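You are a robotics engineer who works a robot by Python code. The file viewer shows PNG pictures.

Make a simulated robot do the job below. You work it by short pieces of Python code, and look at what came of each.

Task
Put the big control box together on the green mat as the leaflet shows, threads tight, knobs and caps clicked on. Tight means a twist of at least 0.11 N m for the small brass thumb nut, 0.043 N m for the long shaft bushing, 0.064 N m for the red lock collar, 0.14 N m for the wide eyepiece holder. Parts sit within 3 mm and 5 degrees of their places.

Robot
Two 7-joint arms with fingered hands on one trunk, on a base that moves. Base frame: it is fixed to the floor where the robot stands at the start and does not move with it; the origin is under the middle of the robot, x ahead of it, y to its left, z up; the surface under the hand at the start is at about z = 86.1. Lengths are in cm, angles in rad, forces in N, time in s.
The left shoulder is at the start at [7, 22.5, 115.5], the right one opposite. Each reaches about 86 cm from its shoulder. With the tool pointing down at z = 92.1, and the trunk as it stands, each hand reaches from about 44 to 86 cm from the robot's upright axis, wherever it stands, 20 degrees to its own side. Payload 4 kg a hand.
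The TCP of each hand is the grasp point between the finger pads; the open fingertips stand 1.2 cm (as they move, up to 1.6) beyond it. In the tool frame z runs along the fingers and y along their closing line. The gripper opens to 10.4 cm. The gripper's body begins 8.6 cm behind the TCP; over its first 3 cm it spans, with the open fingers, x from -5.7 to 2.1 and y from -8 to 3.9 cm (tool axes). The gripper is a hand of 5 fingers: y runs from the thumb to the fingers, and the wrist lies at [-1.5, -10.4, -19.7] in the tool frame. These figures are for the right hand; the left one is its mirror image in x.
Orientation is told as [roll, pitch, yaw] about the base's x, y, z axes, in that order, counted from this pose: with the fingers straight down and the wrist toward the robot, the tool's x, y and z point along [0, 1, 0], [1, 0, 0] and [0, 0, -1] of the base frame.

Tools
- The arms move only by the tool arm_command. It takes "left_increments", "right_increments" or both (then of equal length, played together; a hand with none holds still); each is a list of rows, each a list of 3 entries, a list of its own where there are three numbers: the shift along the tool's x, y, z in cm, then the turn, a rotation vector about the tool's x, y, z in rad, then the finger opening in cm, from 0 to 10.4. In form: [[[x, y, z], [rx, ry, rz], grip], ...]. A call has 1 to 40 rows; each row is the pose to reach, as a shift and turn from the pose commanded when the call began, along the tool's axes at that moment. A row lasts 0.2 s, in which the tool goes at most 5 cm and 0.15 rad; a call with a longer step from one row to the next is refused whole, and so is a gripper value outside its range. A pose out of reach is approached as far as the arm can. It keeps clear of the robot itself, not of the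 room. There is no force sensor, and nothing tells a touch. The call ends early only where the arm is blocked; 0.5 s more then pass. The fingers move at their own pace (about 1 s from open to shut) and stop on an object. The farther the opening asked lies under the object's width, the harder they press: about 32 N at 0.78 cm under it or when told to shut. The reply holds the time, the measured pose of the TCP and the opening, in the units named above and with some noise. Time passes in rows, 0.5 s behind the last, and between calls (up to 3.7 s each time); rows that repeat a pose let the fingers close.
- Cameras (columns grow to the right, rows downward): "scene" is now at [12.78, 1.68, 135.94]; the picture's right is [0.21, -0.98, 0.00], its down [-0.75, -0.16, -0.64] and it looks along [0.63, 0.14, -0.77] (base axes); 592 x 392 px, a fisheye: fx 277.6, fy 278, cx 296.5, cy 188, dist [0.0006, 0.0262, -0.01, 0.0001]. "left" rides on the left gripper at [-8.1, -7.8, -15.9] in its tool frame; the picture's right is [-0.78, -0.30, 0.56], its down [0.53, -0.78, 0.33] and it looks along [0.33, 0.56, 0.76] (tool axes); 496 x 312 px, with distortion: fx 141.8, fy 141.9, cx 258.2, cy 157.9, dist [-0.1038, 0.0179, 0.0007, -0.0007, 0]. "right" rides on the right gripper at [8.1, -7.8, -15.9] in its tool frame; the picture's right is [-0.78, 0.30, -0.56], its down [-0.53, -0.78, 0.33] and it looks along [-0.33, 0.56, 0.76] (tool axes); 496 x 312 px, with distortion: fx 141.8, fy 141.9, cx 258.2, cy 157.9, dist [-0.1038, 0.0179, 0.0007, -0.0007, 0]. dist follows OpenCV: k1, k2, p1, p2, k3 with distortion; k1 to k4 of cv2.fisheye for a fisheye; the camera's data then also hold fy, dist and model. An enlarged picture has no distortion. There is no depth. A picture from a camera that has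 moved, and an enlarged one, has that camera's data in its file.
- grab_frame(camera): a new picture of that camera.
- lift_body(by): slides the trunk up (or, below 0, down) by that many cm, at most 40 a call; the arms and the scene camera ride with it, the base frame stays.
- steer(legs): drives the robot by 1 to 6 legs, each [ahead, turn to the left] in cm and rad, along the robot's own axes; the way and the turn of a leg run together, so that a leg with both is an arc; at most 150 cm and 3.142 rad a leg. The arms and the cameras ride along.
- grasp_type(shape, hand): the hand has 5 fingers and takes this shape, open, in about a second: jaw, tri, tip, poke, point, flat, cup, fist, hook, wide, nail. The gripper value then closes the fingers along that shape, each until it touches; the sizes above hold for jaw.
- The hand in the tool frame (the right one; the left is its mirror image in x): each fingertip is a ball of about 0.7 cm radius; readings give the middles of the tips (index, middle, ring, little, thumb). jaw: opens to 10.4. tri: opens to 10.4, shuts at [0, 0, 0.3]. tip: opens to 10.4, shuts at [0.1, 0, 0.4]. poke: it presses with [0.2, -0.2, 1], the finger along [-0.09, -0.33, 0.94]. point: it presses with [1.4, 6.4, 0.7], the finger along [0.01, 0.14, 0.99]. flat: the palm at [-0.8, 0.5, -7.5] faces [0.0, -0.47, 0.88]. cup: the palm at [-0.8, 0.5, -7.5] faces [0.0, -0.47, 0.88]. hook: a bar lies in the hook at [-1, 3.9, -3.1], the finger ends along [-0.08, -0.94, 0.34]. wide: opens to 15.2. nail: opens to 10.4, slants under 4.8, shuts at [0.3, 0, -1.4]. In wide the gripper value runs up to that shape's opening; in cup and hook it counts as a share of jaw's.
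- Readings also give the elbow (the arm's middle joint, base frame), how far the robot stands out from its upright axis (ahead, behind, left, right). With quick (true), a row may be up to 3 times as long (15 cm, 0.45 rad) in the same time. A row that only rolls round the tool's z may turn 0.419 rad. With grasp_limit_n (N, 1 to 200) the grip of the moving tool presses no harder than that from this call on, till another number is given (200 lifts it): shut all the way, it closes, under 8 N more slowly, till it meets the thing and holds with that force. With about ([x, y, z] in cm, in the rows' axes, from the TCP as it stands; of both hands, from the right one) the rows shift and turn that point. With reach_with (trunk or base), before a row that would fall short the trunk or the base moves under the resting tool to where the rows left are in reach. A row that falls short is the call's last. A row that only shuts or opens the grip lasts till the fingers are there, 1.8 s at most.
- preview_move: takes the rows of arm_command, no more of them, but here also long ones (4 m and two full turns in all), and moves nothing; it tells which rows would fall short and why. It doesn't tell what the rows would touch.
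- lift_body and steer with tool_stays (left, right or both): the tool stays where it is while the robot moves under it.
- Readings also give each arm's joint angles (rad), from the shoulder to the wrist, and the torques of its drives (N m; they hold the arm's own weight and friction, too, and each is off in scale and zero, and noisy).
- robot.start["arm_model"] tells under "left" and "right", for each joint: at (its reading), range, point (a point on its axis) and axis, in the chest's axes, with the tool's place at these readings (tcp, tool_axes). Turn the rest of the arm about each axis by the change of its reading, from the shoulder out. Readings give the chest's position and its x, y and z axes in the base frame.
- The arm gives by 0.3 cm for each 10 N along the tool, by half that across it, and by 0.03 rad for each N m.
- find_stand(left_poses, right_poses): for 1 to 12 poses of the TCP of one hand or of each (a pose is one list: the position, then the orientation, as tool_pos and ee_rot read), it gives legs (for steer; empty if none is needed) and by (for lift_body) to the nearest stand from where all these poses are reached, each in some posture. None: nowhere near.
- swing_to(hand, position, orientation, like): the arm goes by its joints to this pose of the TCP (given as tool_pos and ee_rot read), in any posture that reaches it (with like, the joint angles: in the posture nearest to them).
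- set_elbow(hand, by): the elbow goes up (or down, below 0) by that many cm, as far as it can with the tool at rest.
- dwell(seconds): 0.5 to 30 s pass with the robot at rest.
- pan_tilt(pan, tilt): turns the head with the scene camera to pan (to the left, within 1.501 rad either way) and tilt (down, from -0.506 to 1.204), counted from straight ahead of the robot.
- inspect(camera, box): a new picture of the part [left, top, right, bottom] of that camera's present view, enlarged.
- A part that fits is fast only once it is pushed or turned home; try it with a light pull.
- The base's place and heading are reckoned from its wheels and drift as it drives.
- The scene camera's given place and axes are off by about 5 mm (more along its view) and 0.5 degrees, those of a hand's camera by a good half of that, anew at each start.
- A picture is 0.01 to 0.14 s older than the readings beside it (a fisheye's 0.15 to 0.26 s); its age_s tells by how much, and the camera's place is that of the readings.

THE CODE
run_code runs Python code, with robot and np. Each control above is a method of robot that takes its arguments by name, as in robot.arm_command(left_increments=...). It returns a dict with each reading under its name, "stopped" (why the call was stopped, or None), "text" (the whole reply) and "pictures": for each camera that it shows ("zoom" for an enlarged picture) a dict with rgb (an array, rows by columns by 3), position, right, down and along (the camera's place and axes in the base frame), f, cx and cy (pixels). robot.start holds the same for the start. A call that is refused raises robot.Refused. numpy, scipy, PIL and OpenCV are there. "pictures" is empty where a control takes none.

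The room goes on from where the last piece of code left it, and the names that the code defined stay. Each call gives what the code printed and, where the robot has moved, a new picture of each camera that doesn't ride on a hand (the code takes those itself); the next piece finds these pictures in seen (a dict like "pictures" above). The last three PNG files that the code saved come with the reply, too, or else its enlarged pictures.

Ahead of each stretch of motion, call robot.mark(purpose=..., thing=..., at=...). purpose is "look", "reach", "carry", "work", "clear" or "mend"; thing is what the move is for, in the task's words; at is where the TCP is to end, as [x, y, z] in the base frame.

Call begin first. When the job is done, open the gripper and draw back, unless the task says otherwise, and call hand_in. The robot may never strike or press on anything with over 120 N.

Request:
begin()

```text
The code runs in /workdir/runs/start0.
time_s: 0.0
left_tool_pos: [50.05, 23.01, 121.23]
left_ee_rot: [0.0, 0.001, 0.0]
left_finger_gap: 10.35
left_shape: jaw
left_fingertips: [[-0.55, 5.83, 0.26], [1.16, 5.87, 0.4], [2.82, 5.98, -0.06], [4.24, 5.67, -1.89], [-0.02, -5.9, 0.2]]
left_joint angles: [1.651, 0.777, -0.787, 1.861, 1.265, -2.011, 0.859]
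left_joint torques: [20.0, -0.31, 7.79, -0.7, -0.57, 0.33, 0.06]
left_elbow: [31.48, 44.47, 118.89]
right_tool_pos: [47.74, -17.93, 119.38]
right_ee_rot: [-0.001, 0.001, 0.0]
right_finger_gap: 10.36
right_shape: jaw
right_fingertips: [[0.62, 5.78, 0.29], [-1.08, 5.9, 0.43], [-2.79, 5.92, -0.01], [-4.29, 5.71, -1.84], [0.01, -5.94, 0.18]]
right_joint angles: [1.702, 0.73, -0.894, 1.979, -1.817, 1.995, -2.077]
right_joint torques: [11.64, -2.59, 4.97, 0.52, -0.37, -0.11, 0.13]
right_elbow: [32.14, -43.19, 120.23]
trunk travel left (down, up): [-65.0, 29.0]
robot x, y, heading: [-0.05, 0.04, -0.006]
stands out: [57.7, 27.0, 52.7, 51.1]
chest position: [-0.05, 0.16, 115.47]
chest axes: [[1.0, 0.0, -0.0002], [0.0, 1.0, 0.0], [0.0002, 0.0, 1.0]]
head pan, tilt: [0.211, 0.871]
at 0 s; pictures: scene
```

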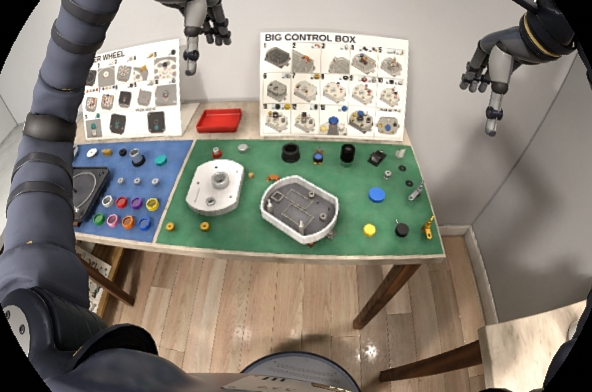

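```python
from PIL import Image
import cv2, os
def save(p,name):
    Image.fromarray(p['rgb']).save(name)
r=robot.inspect(camera='scene', box=[255,25,415,145])
p=r['pictures']['zoom']; print(r['text']); print({k:(v if k!='rgb' else v.shape) for k,v in p.items()})
print(robot.start.keys()); print(robot.start['arm_model'])
print([m for m in dir(robot) if not m.startswith('_')])
```

```text
3.10 times; it has an f, cx and cy of its own
{'position': array([ 12.78,   1.68, 135.94]), 'right': array([ 0.2103, -0.9776,  0.    ]), 'down': array([-0.7484, -0.161 , -0.6434]), 'along': array([ 0.629 ,  0.1353, -0.7655]), 'f': 861.3, 'cx': 146.2, 'cy': 669.2, 'age_s': 0.213, 'rgb': (592, 592, 3)}
dict_keys(['stopped', 'text', 'time_s', 'left_tool_pos', 'left_ee_rot', 'left_finger_gap', 'left_shape', 'left_fingertips', 'left_joint angles', 'left_joint torques', 'left_elbow', 'right_tool_pos', 'right_ee_rot', 'right_finger_gap', 'right_shape', 'right_fingertips', 'right_joint angles', 'right_joint torques', 'right_elbow', 'trunk travel left (down, up)', 'robot x, y, heading', 'stands out', 'chest position', 'chest axes', 'head pan, tilt', 'pictures', 'arm_model'])
{'left': {'at': [1.65108, 0.77667, -0.78732, 1.8607, 1.26571, -2.0101, 0.858], 'range': [[-1.15192, 2.96706], [-0.40143, 2.56563], [-2.56563, 2.56563], [0.03491, 2.51327], [-2.86234, 2.86234], [-2.00713, 2.00713], [-3.00197, 3.00197]], 'point': [[6.98, 15.5, 0.01], [6.98, 22.5, 0.01], [14.02, 29.44, 0.58], [31.32, 44.62, 3.39], [35.08, 38.88, 10.83], [39.65, 24.45, 25.5], [42.96, 24.45, 21.11]], 'axis': [[0.0, -1.0, 0.0], [-0.0804, 0.0, 0.9968], [-0.7109, -0.7009, -0.0574], [0.55, -0.5033, -0.6664], [-0.2167, 0.6846, -0.6959], [-0.604, -0.6541, -0.4554], [-0.602, 0.0, 0.7985]], 'slides': [False, False, False, False, False, False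, False], 'tcp': [50.09, 22.95, 5.78], 'tool_axes': [[-0.0001, 1.0, -0.0001], [1.0, 0.0001, 0.0002], [0.0002, -0.0001, -1.0]]}, 'right': {'at': [1.70222, 0.73007, -0.89291, 1.97833, -1.81636, 1.99543, -2.07642], 'range': [[-1.15192, 2.96706], [-0.40143, 2.56563], [-2.56563, 2.56563], [0.03491, 2.51327], [-2.86234, 2.86234], [-2.00713, 2.00713], [-3.00197, 3.00197]], 'point': [[6.98, -15.5, 0.01], [6.98, -22.5, 0.01], [14.29, -29.1, 0.98], [32.22, -43.35, 4.61], [34.96, -36.2, 11.24], [37.16, -19.4, 23.77], [40.47, -19.4, 19.38]], 'axis': [[0.0, -1.0, 0.0], [0.1313, 0.0, -0.9913], [0.7387, -0.6669, 0.0978], [-0.5168, -0.4673, 0.7173], [0.1044, 0.7972, 0.5946], [-0.6986, 0.4843, -0.5267], [0.602, 0.0, -0.7985]], 'slides': [False, False, False, False, False, False, False], 'tcp': [47.61, -17.9, 4.05], 'tool_axes': [[0.0, 1.0, 0.0], [1.0, 0.0, 0.0002], [0.0002, 0.0, -1.0]]}}
['Refused', 'start']
at 0 s; pictures: 002_zoom.png
```

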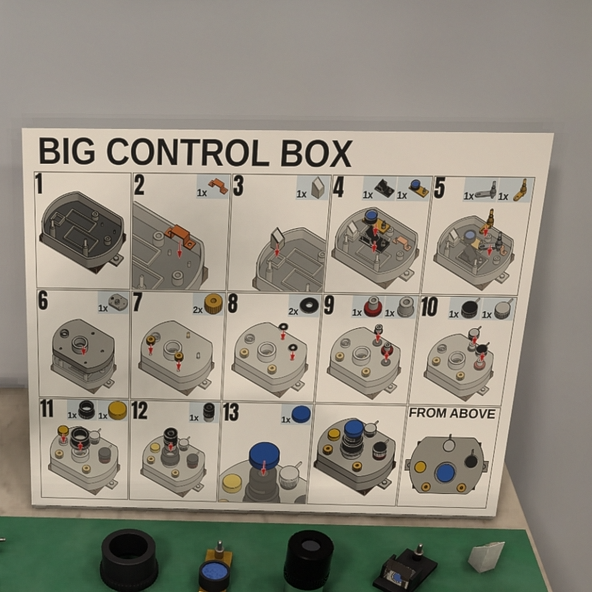

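```python
def zoom(box,name=None,cam='scene'):
    r=robot.inspect(camera=cam, box=box)
    p=r['pictures']['zoom']
    if name: save(p,name)
    return p
def zoom_up(box,name,cam='scene',s=2):
    p=zoom(box,None,cam)
    im=cv2.resize(p['rgb'],None,fx=s,fy=s,interpolation=cv2.INTER_CUBIC)
    Image.fromarray(im).save(name); return p
zoom_up([260,42,325,107],'a.png');zoom_up([316,42,381,107],'b.png');zoom_up([345,42,410,107],'c.png')
```

```text
at 0 s; pictures: a.png, b.png, c.png
```

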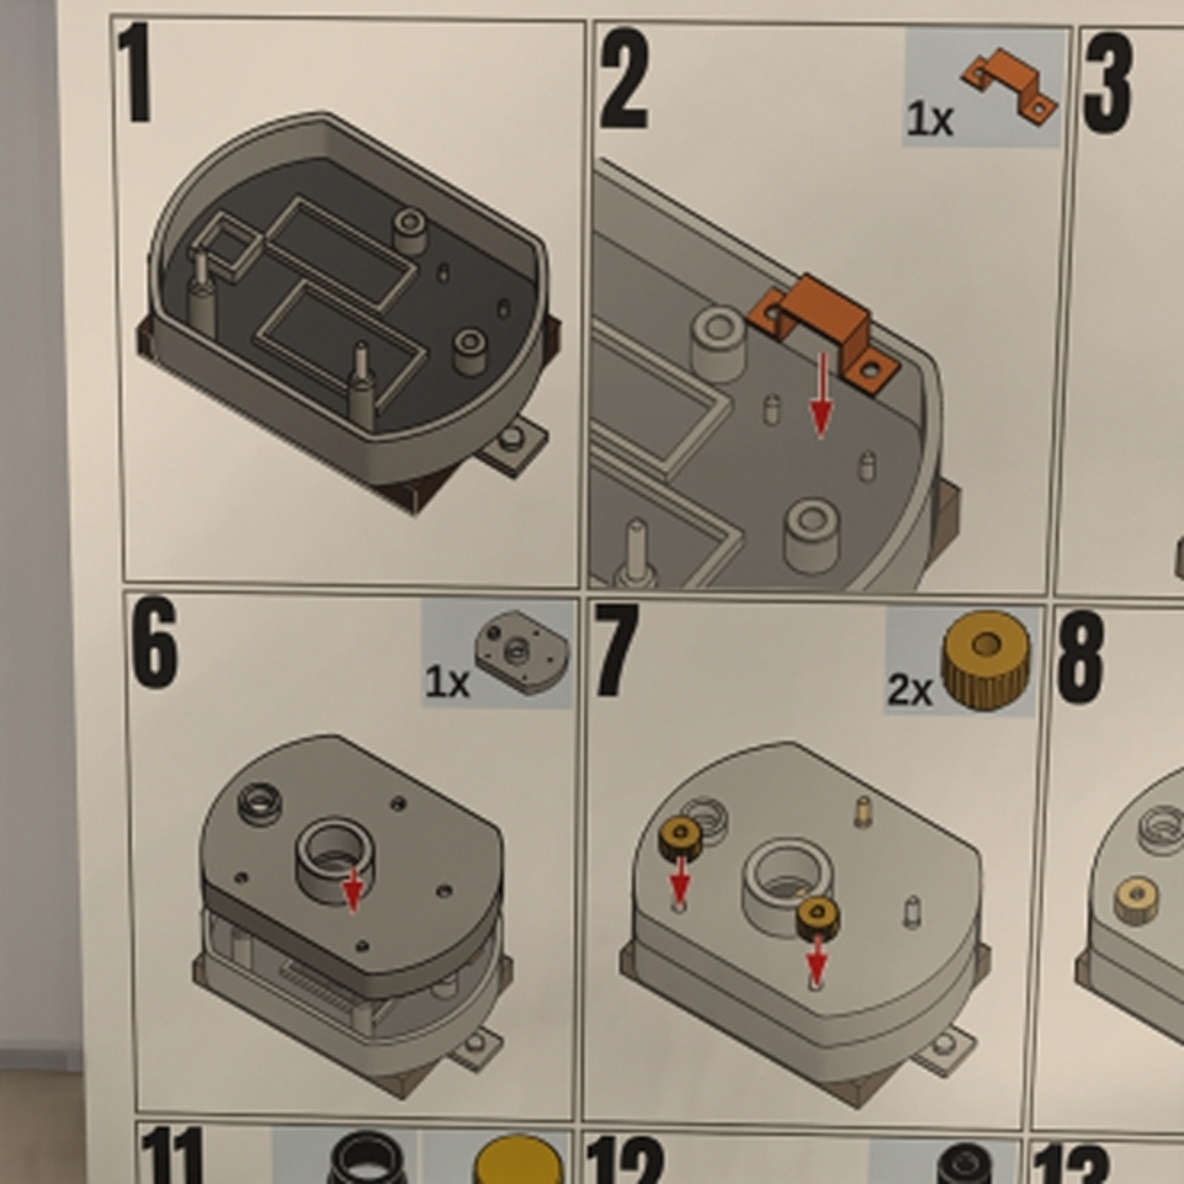

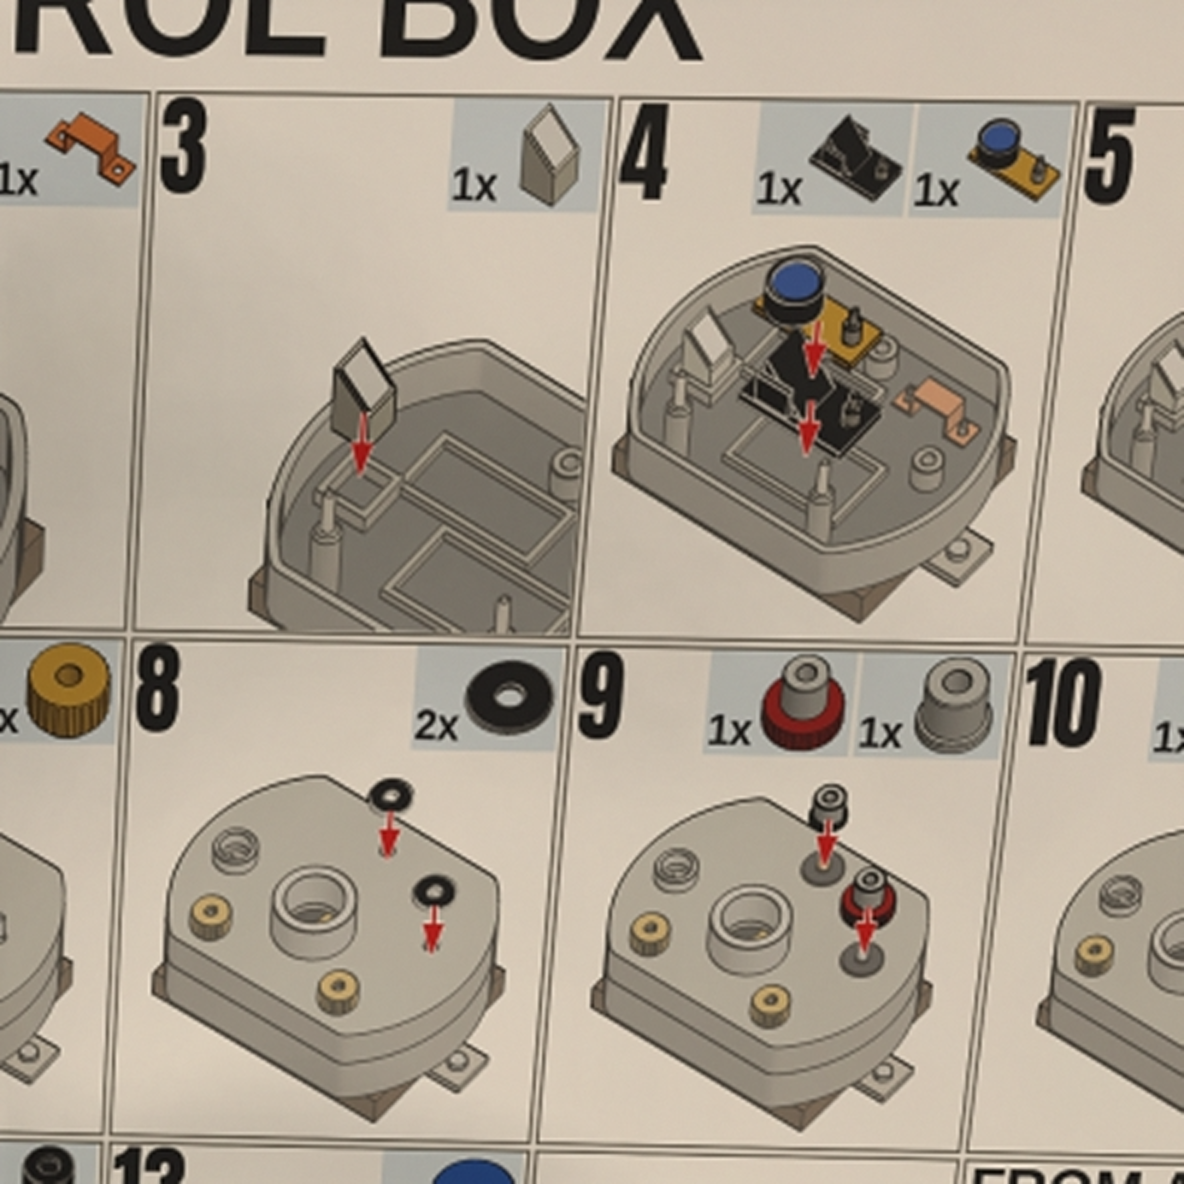

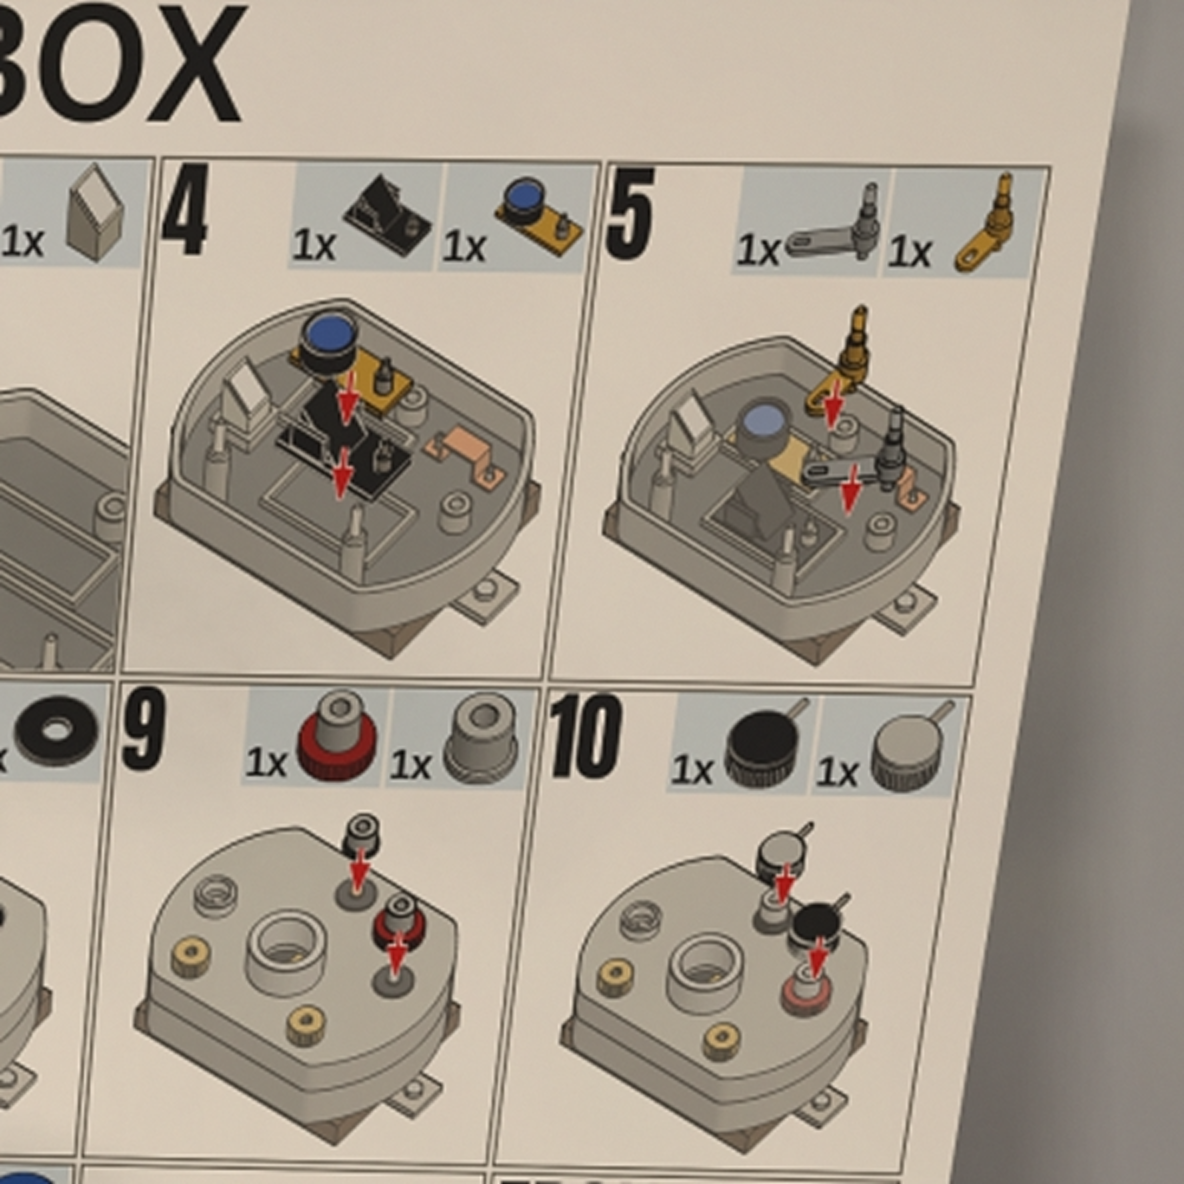

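```python
zoom_up([260,85,325,150],'a.png');zoom_up([335,85,405,150],'b.png');zoom_up([160,120,450,260],'c.png')
```

```text
at 0 s; pictures: a.png, b.png, c.png
```

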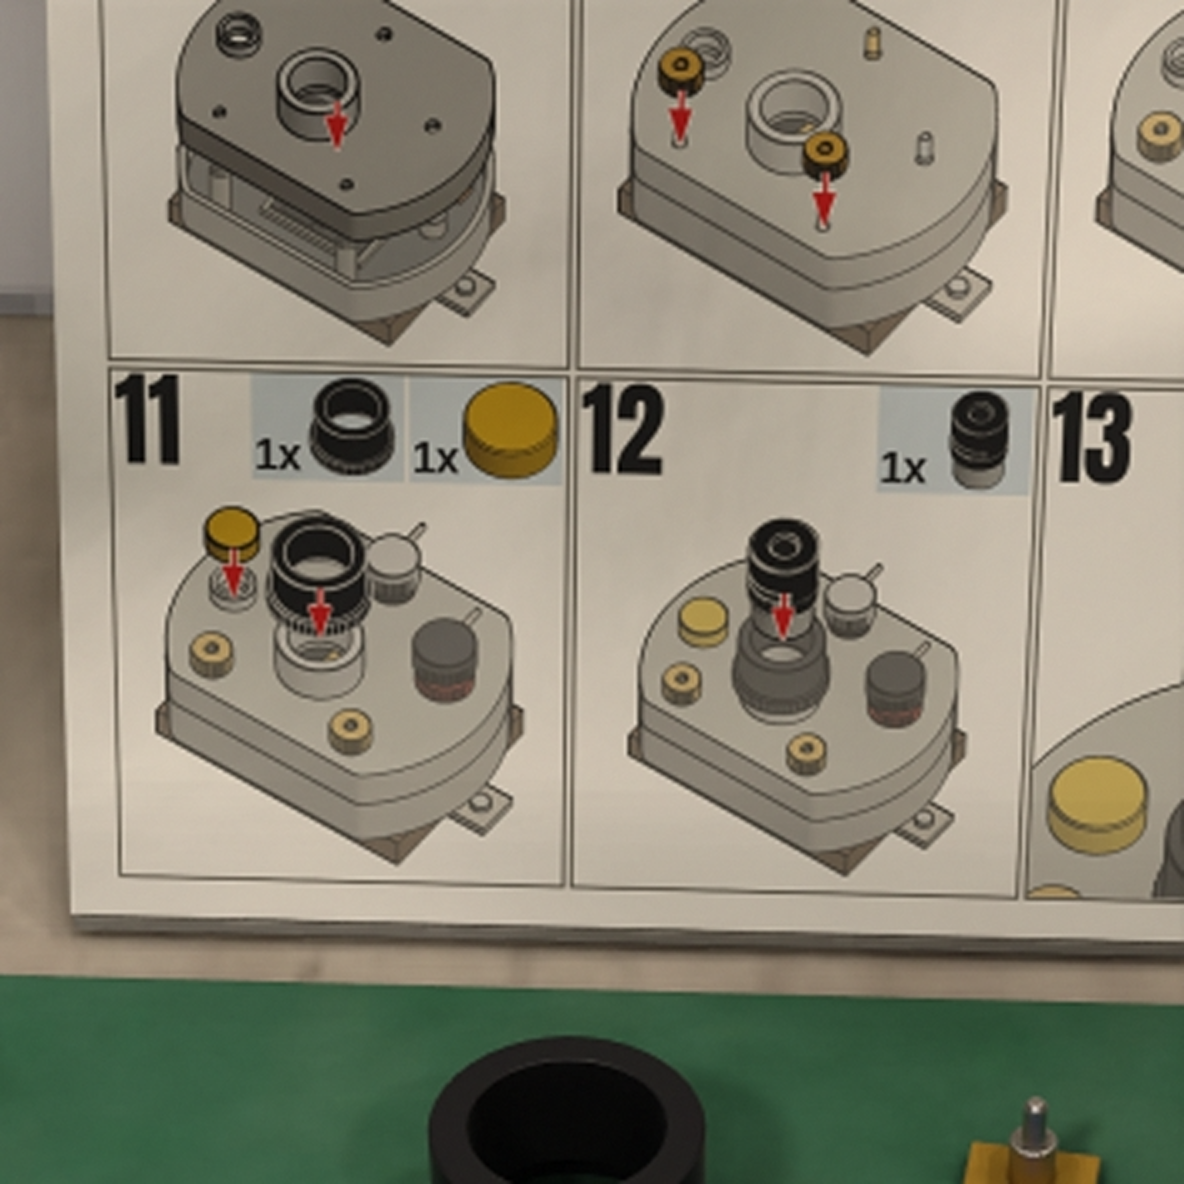

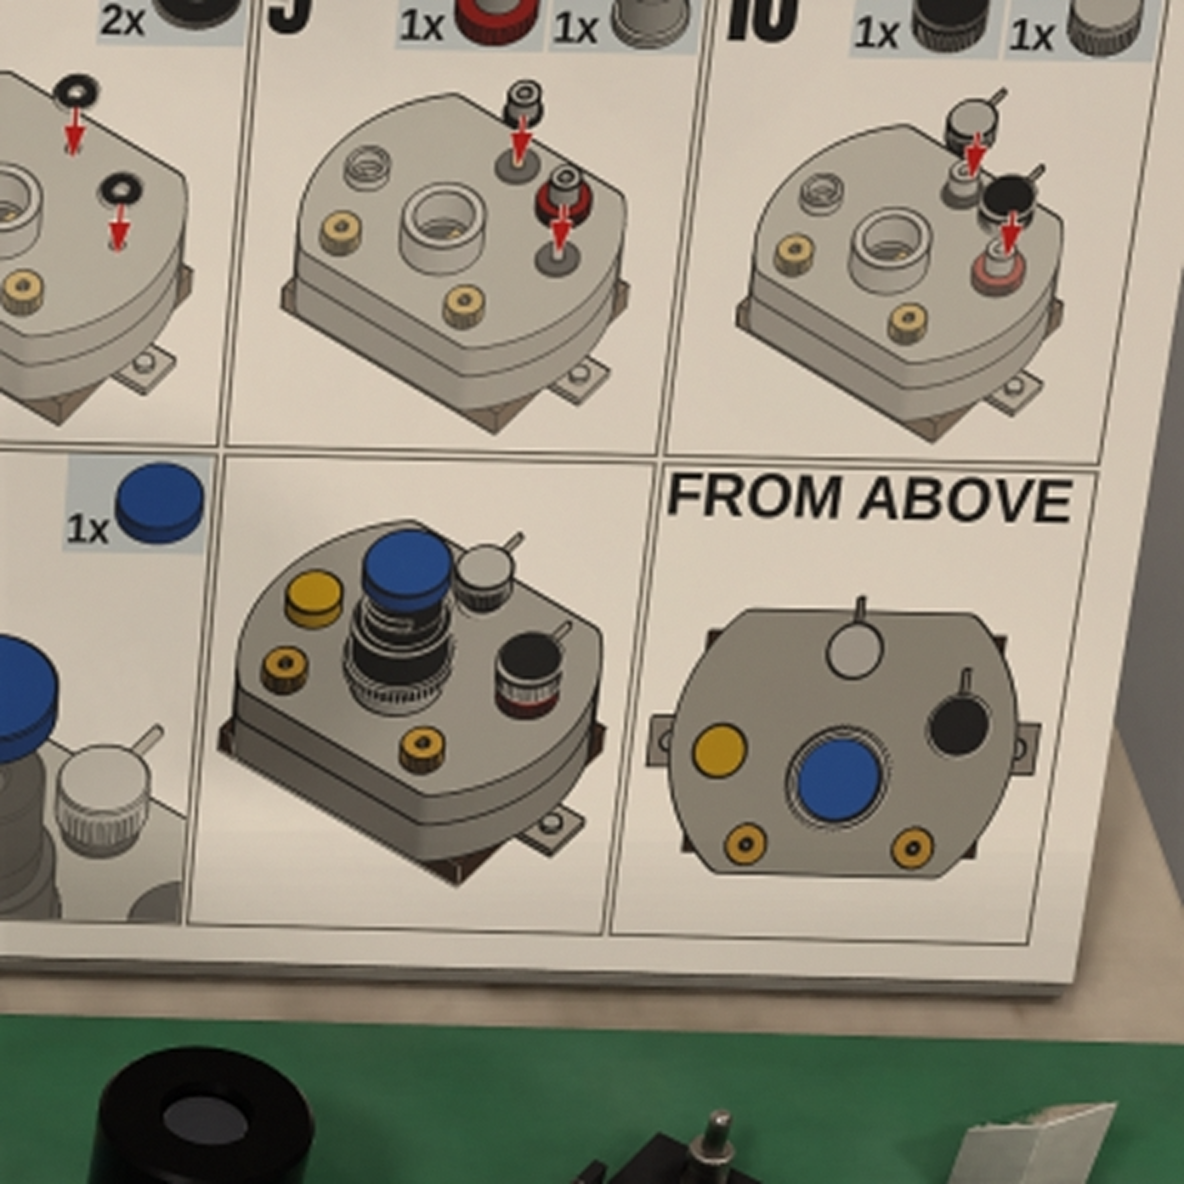

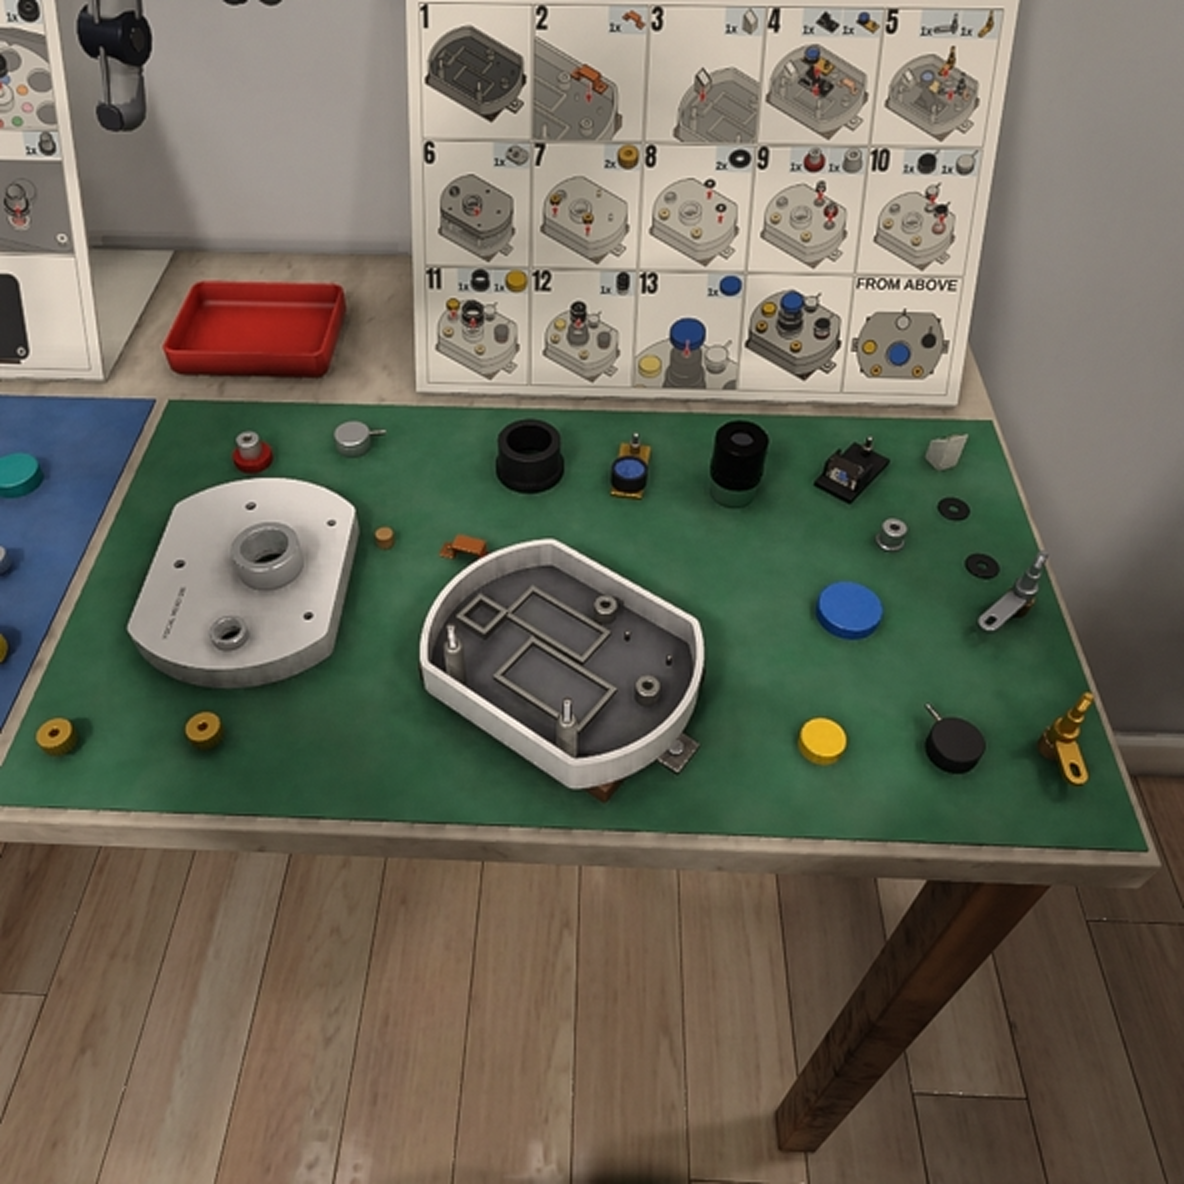

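```python
Z={}
Z['base']=zoom_up([255,165,345,255],'a.png');Z['lid']=zoom_up([175,135,265,225],'b.png');Z['back']=zoom_up([272,125,362,215],'c.png')
```

```text
at 0 s; pictures: a.png, b.png, c.png
```

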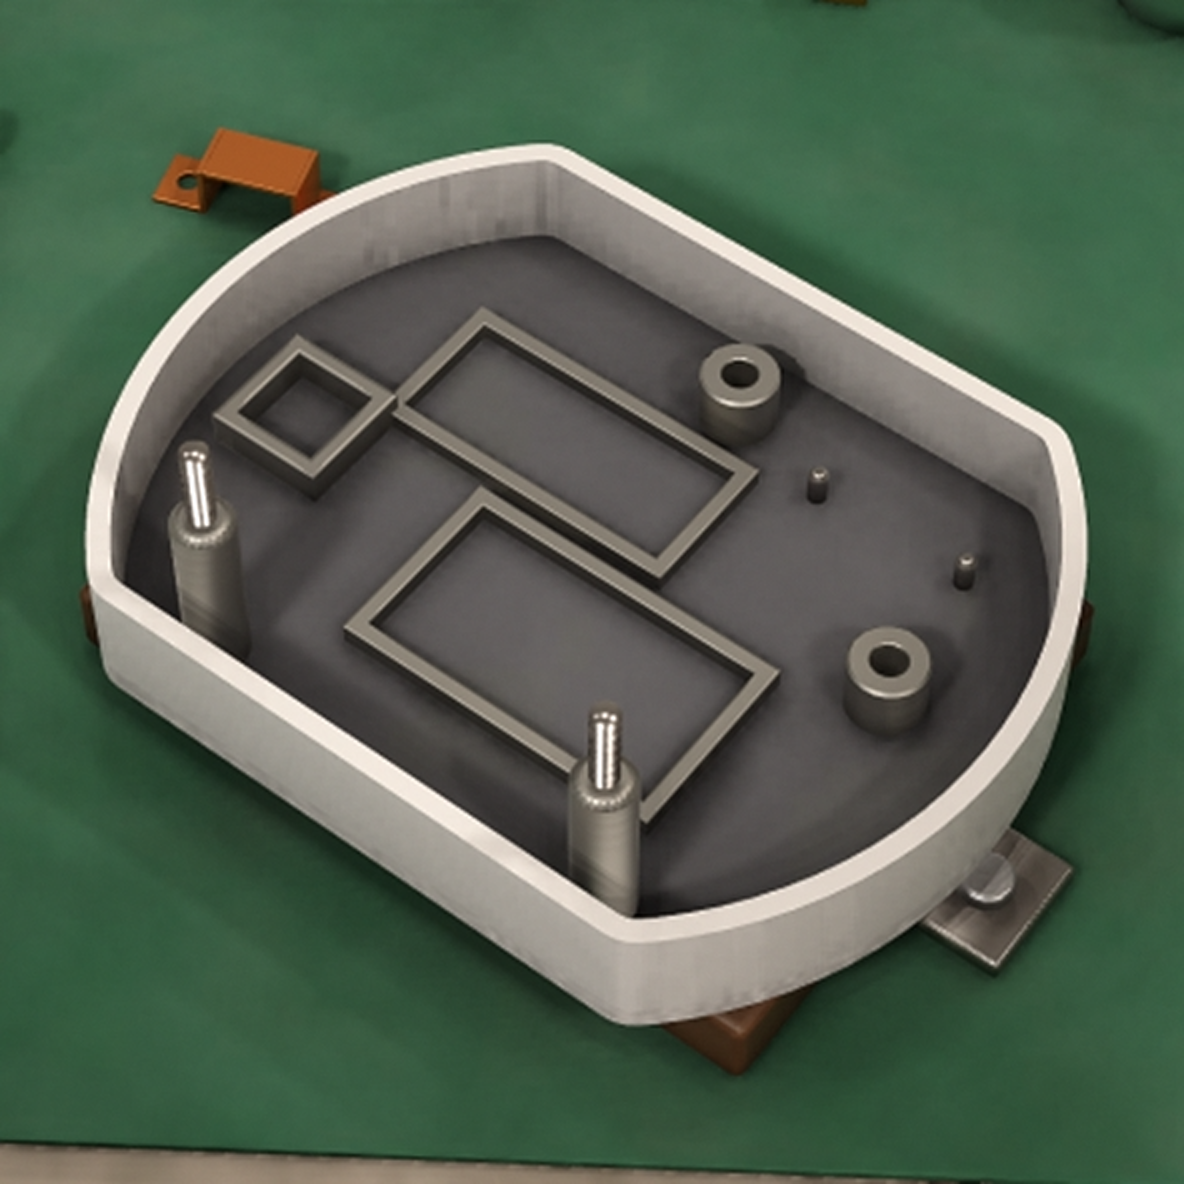

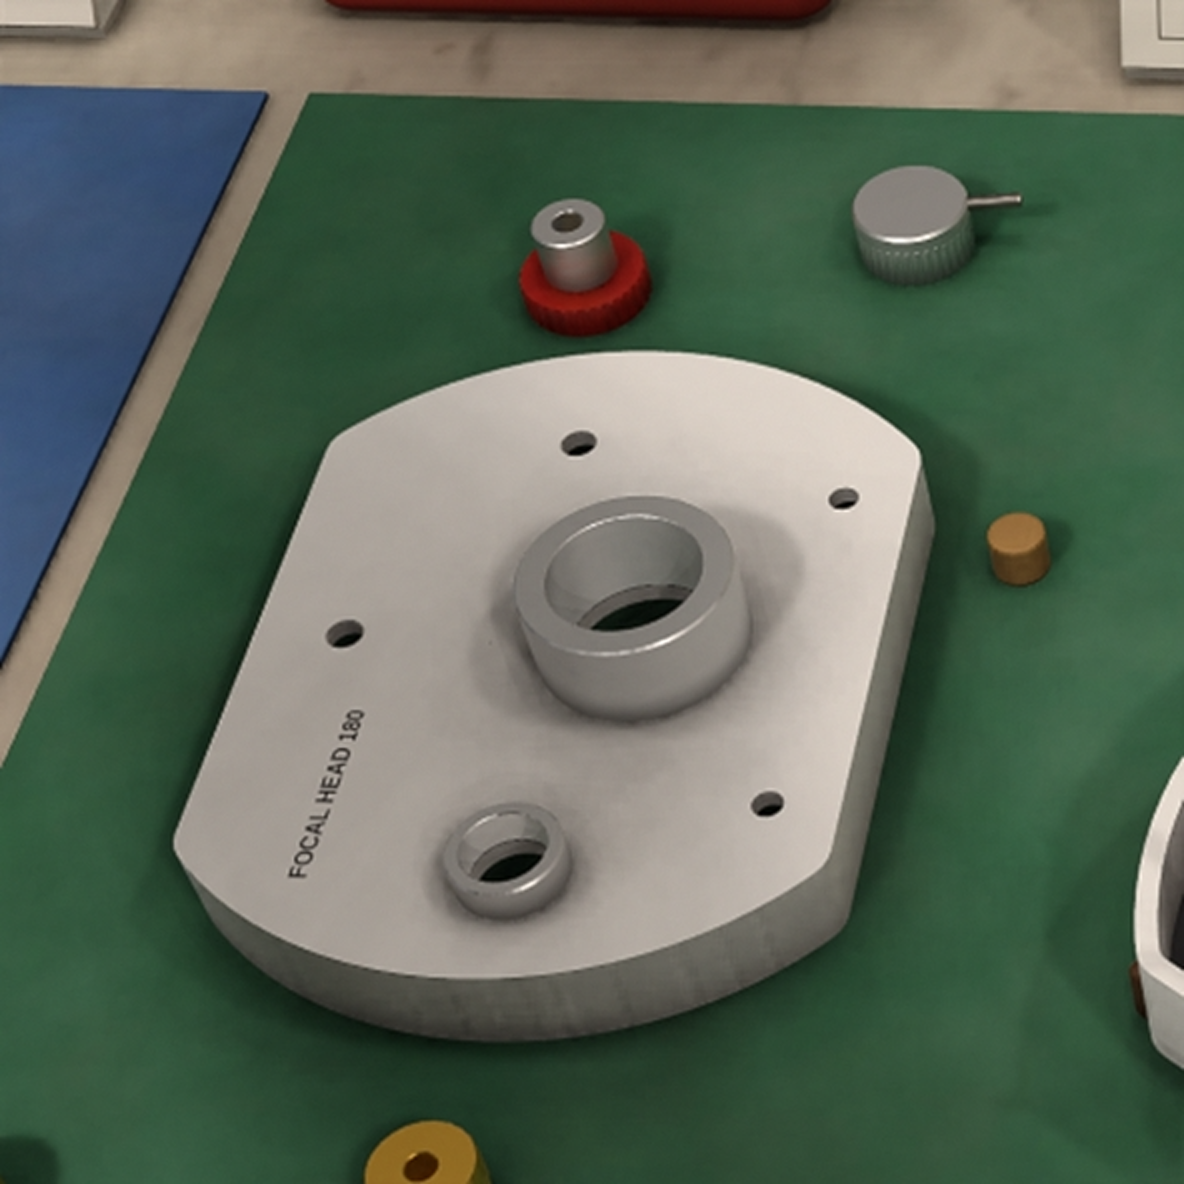

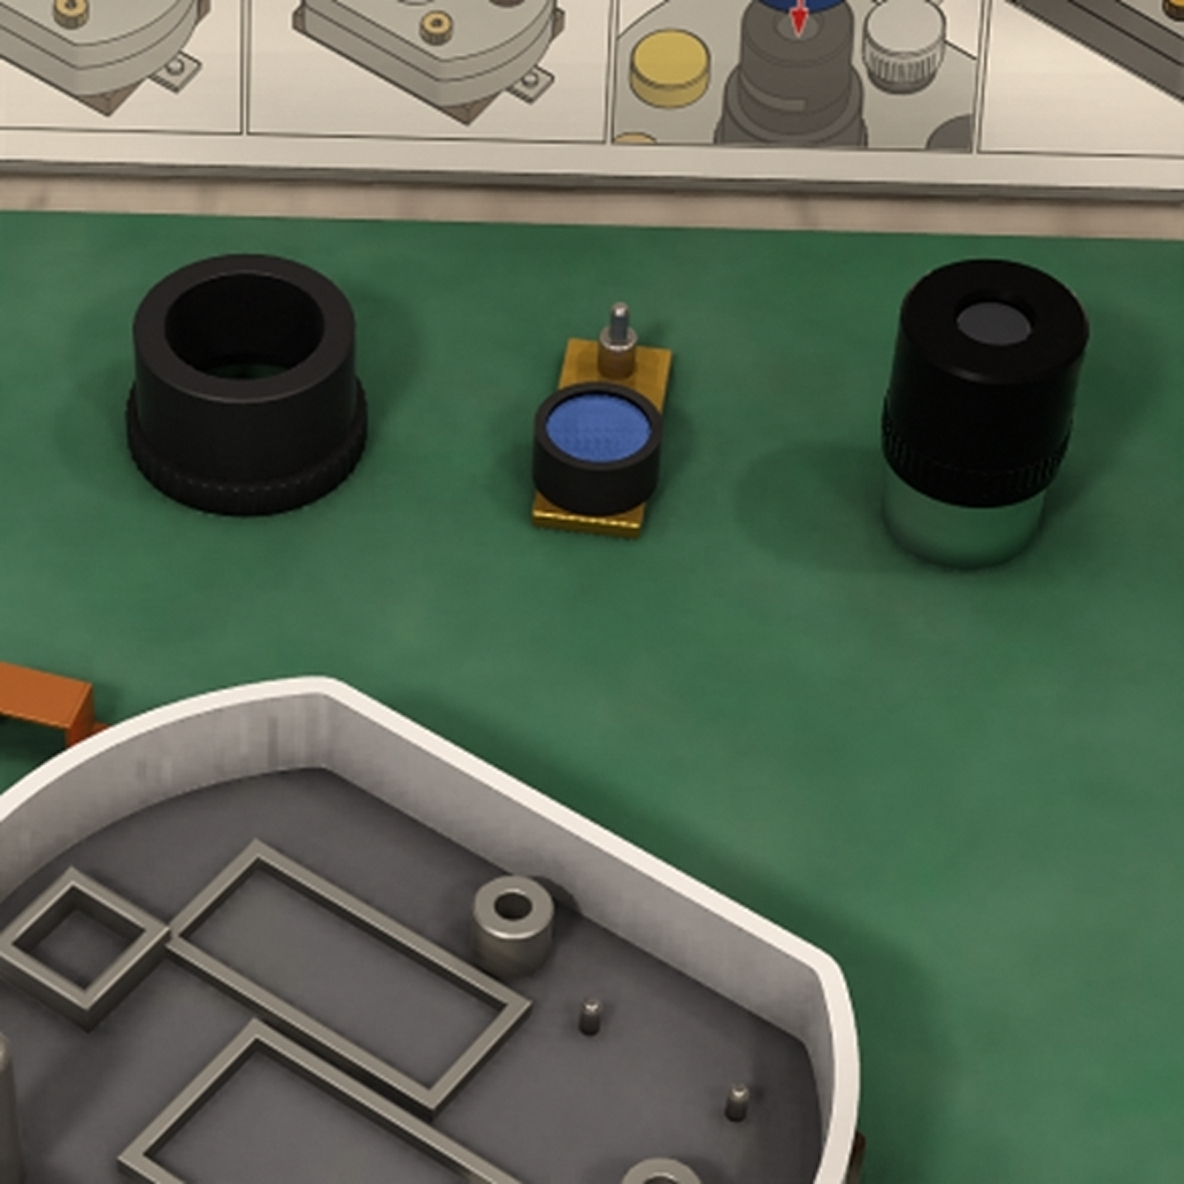

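```python
Z['r1']=zoom_up([358,135,428,205],'a.png');Z['r2']=zoom_up([360,172,440,252],'b.png');Z['l2']=zoom_up([155,185,235,255],'c.png')
```

```text
at 0 s; pictures: a.png, b.png, c.png
```

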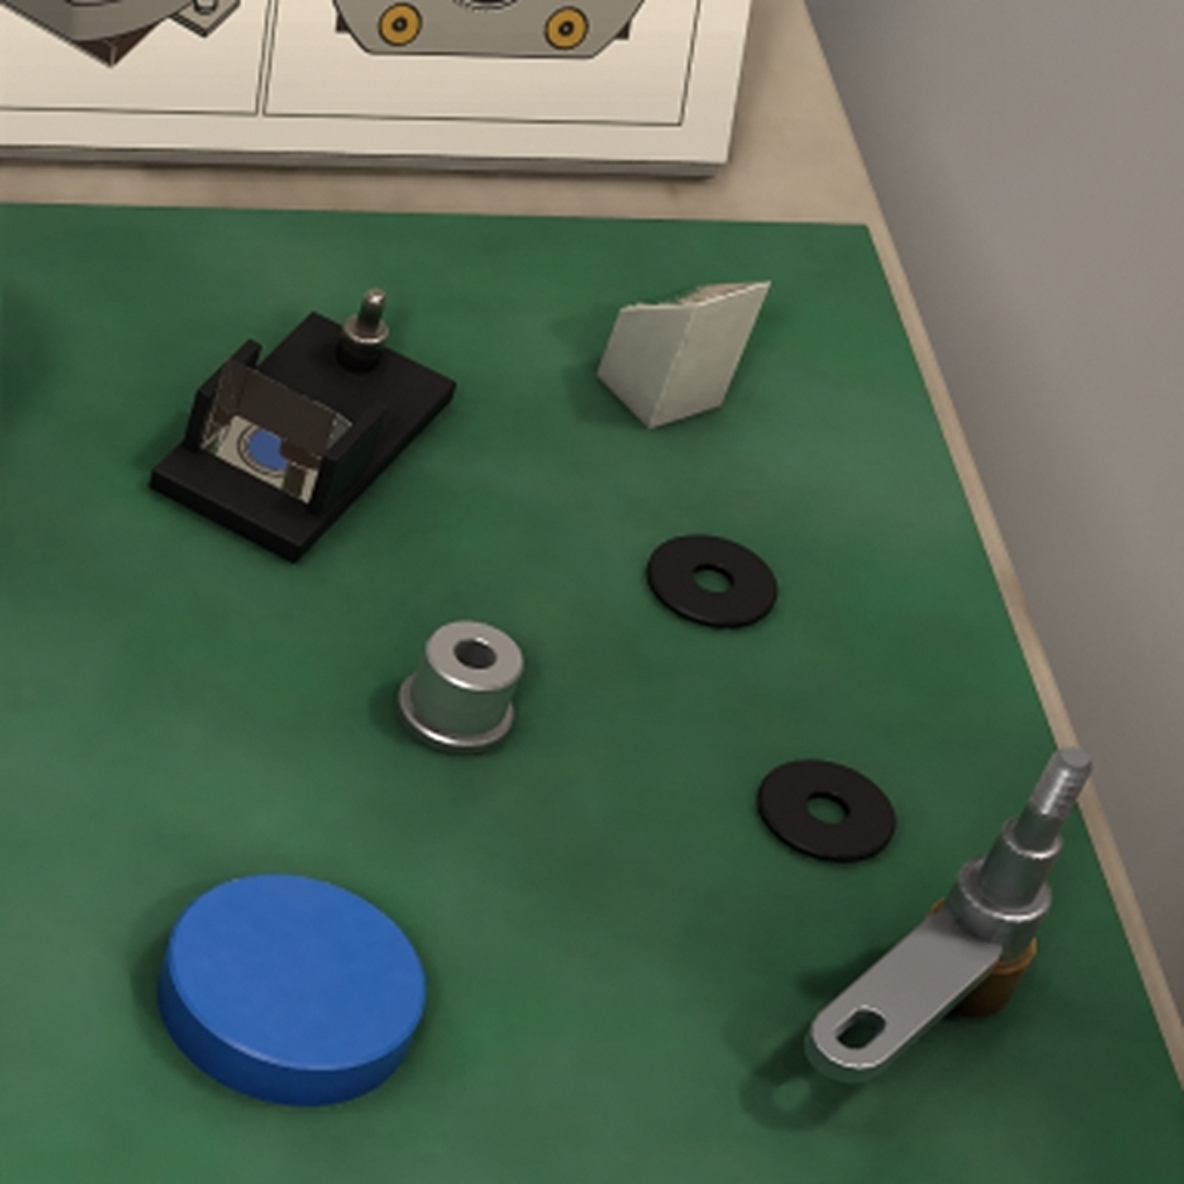

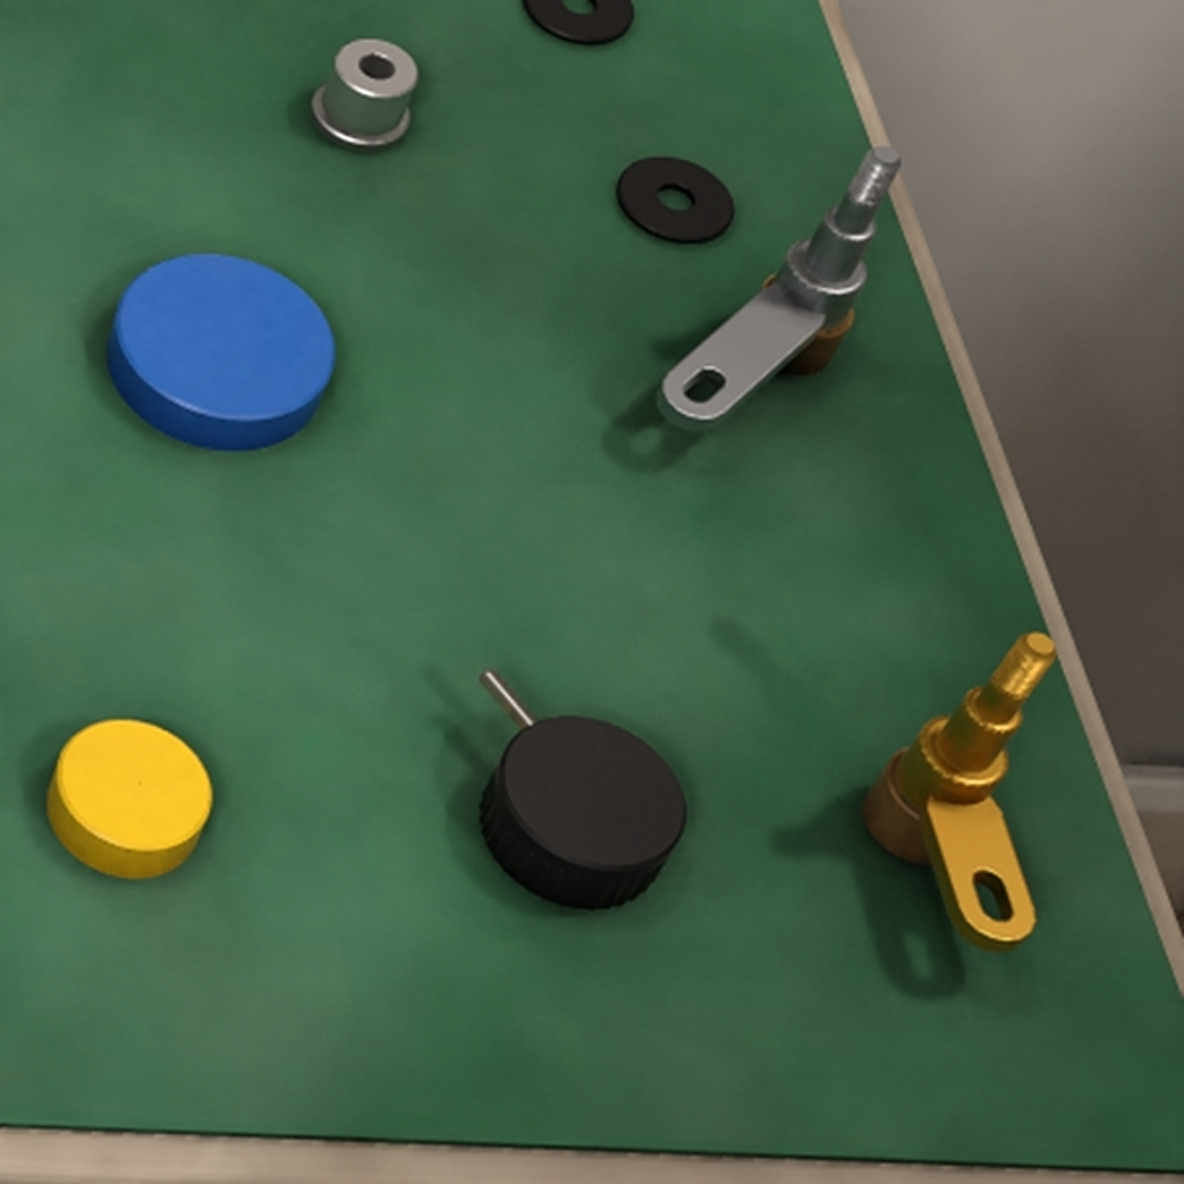

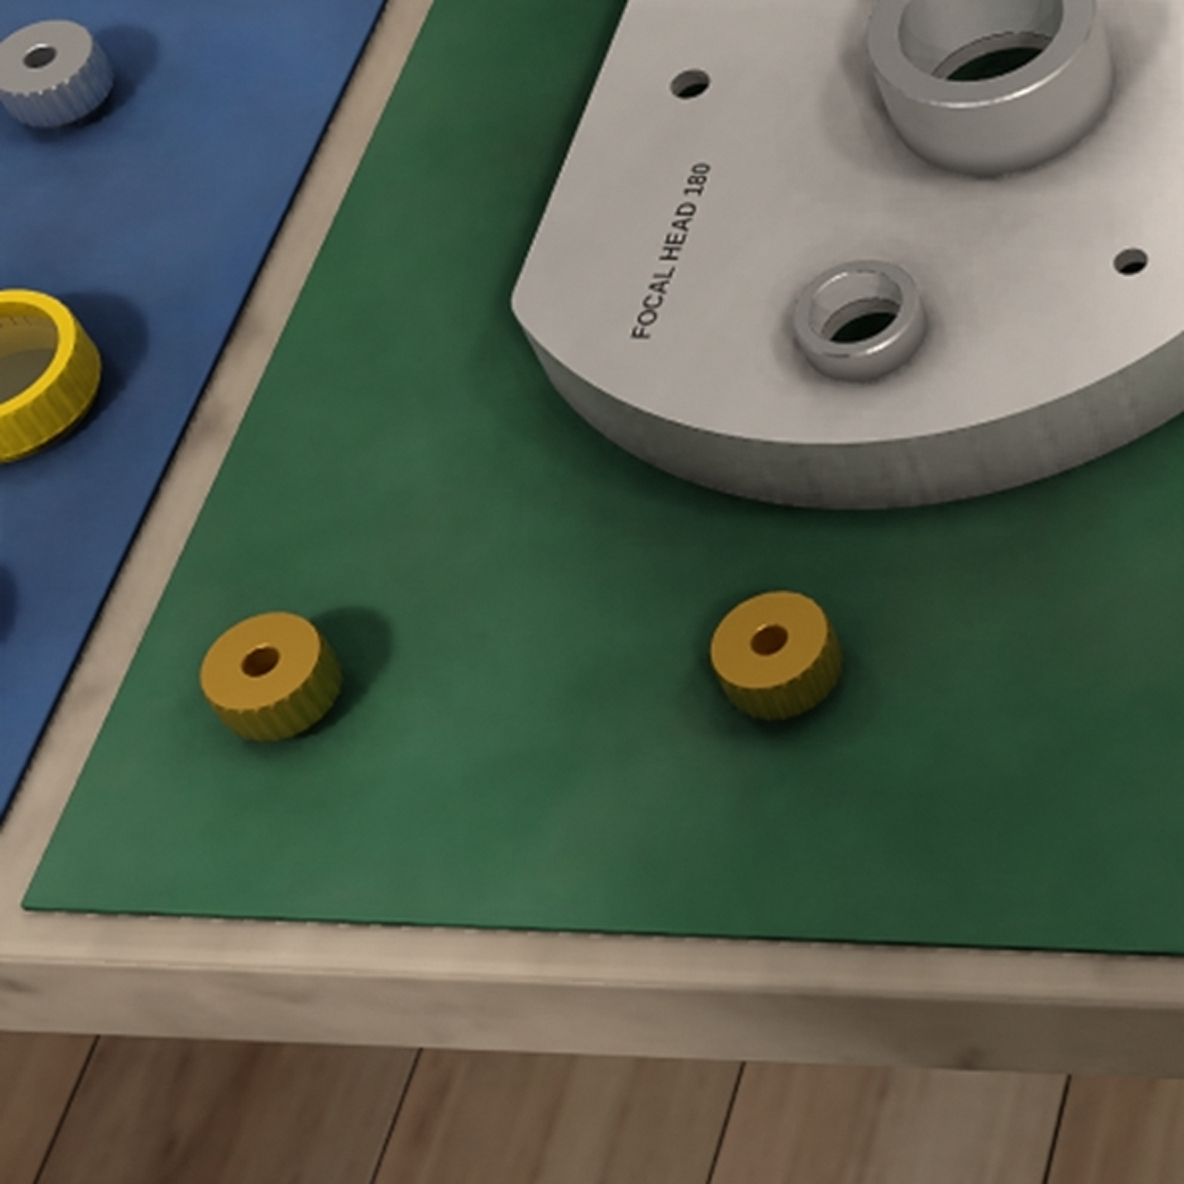

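```python
def up(p,name,s=2):
    Image.fromarray(cv2.resize(p['rgb'],None,fx=s,fy=s,interpolation=cv2.INTER_CUBIC)).save(name)
rl=robot.grab_frame(camera='left'); rr=robot.grab_frame(camera='right'); rs=robot.grab_frame(camera='scene')
print(rl['text']); print(rl.keys())
pl=rl['pictures']['left'];pr=rr['pictures']['right'];ps=rs['pictures']['scene']
for p in (pl,pr,ps): print({k:(v if k!='rgb' else v.shape) for k,v in p.items()})
up(pl,'a.png');up(pr,'b.png');up(ps,'c.png')
print(os.listdir('.'))
```

```text
taken
dict_keys(['stopped', 'text', 'taken', 'pictures'])
{'position': array([ 42.46,  14.93, 137.15]), 'right': array([-0.2961, -0.7764, -0.5563]), 'down': array([-0.7772,  0.5345, -0.3324]), 'along': array([ 0.5554,  0.334 , -0.7616]), 'f': 141.8, 'cx': 258.2, 'cy': 157.9, 'fy': 141.9, 'dist': array([-0.1038,  0.0179,  0.0007, -0.0007,  0.    ]), 'model': 'radial', 'age_s': 0.052, 'rgb': (312, 496, 3)}
{'position': array([ 40.04,  -9.94, 135.38]), 'right': array([ 0.2959, -0.7761,  0.5569]), 'down': array([-0.7771, -0.5346, -0.3322]), 'along': array([ 0.5555, -0.3345, -0.7613]), 'f': 141.8, 'cx': 258.2, 'cy': 157.9, 'fy': 141.9, 'dist': array([-0.1038,  0.0179,  0.0007, -0.0007,  0.    ]), 'model': 'radial', 'age_s': 0.049, 'rgb': (312, 496, 3)}
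{'position': array([ 12.78,   1.68, 135.94]), 'right': array([ 0.2103, -0.9776,  0.    ]), 'down': array([-0.7484, -0.161 , -0.6434]), 'along': array([ 0.629 ,  0.1353, -0.7655]), 'f': 277.6, 'cx': 296.5, 'cy': 188.0, 'fy': 278.0, 'dist': array([ 0.0006,  0.0262, -0.01  ,  0.0001]), 'model': 'fisheye', 'age_s': 0.213, 'rgb': (392, 592, 3)}
['now.json', '.link', '.new', 'a.png', '.mark', 'c.png', '.shown', 'printed.txt', 'pics', 'b.png']
at 0 s; pictures: a.png, b.png, c.png
```

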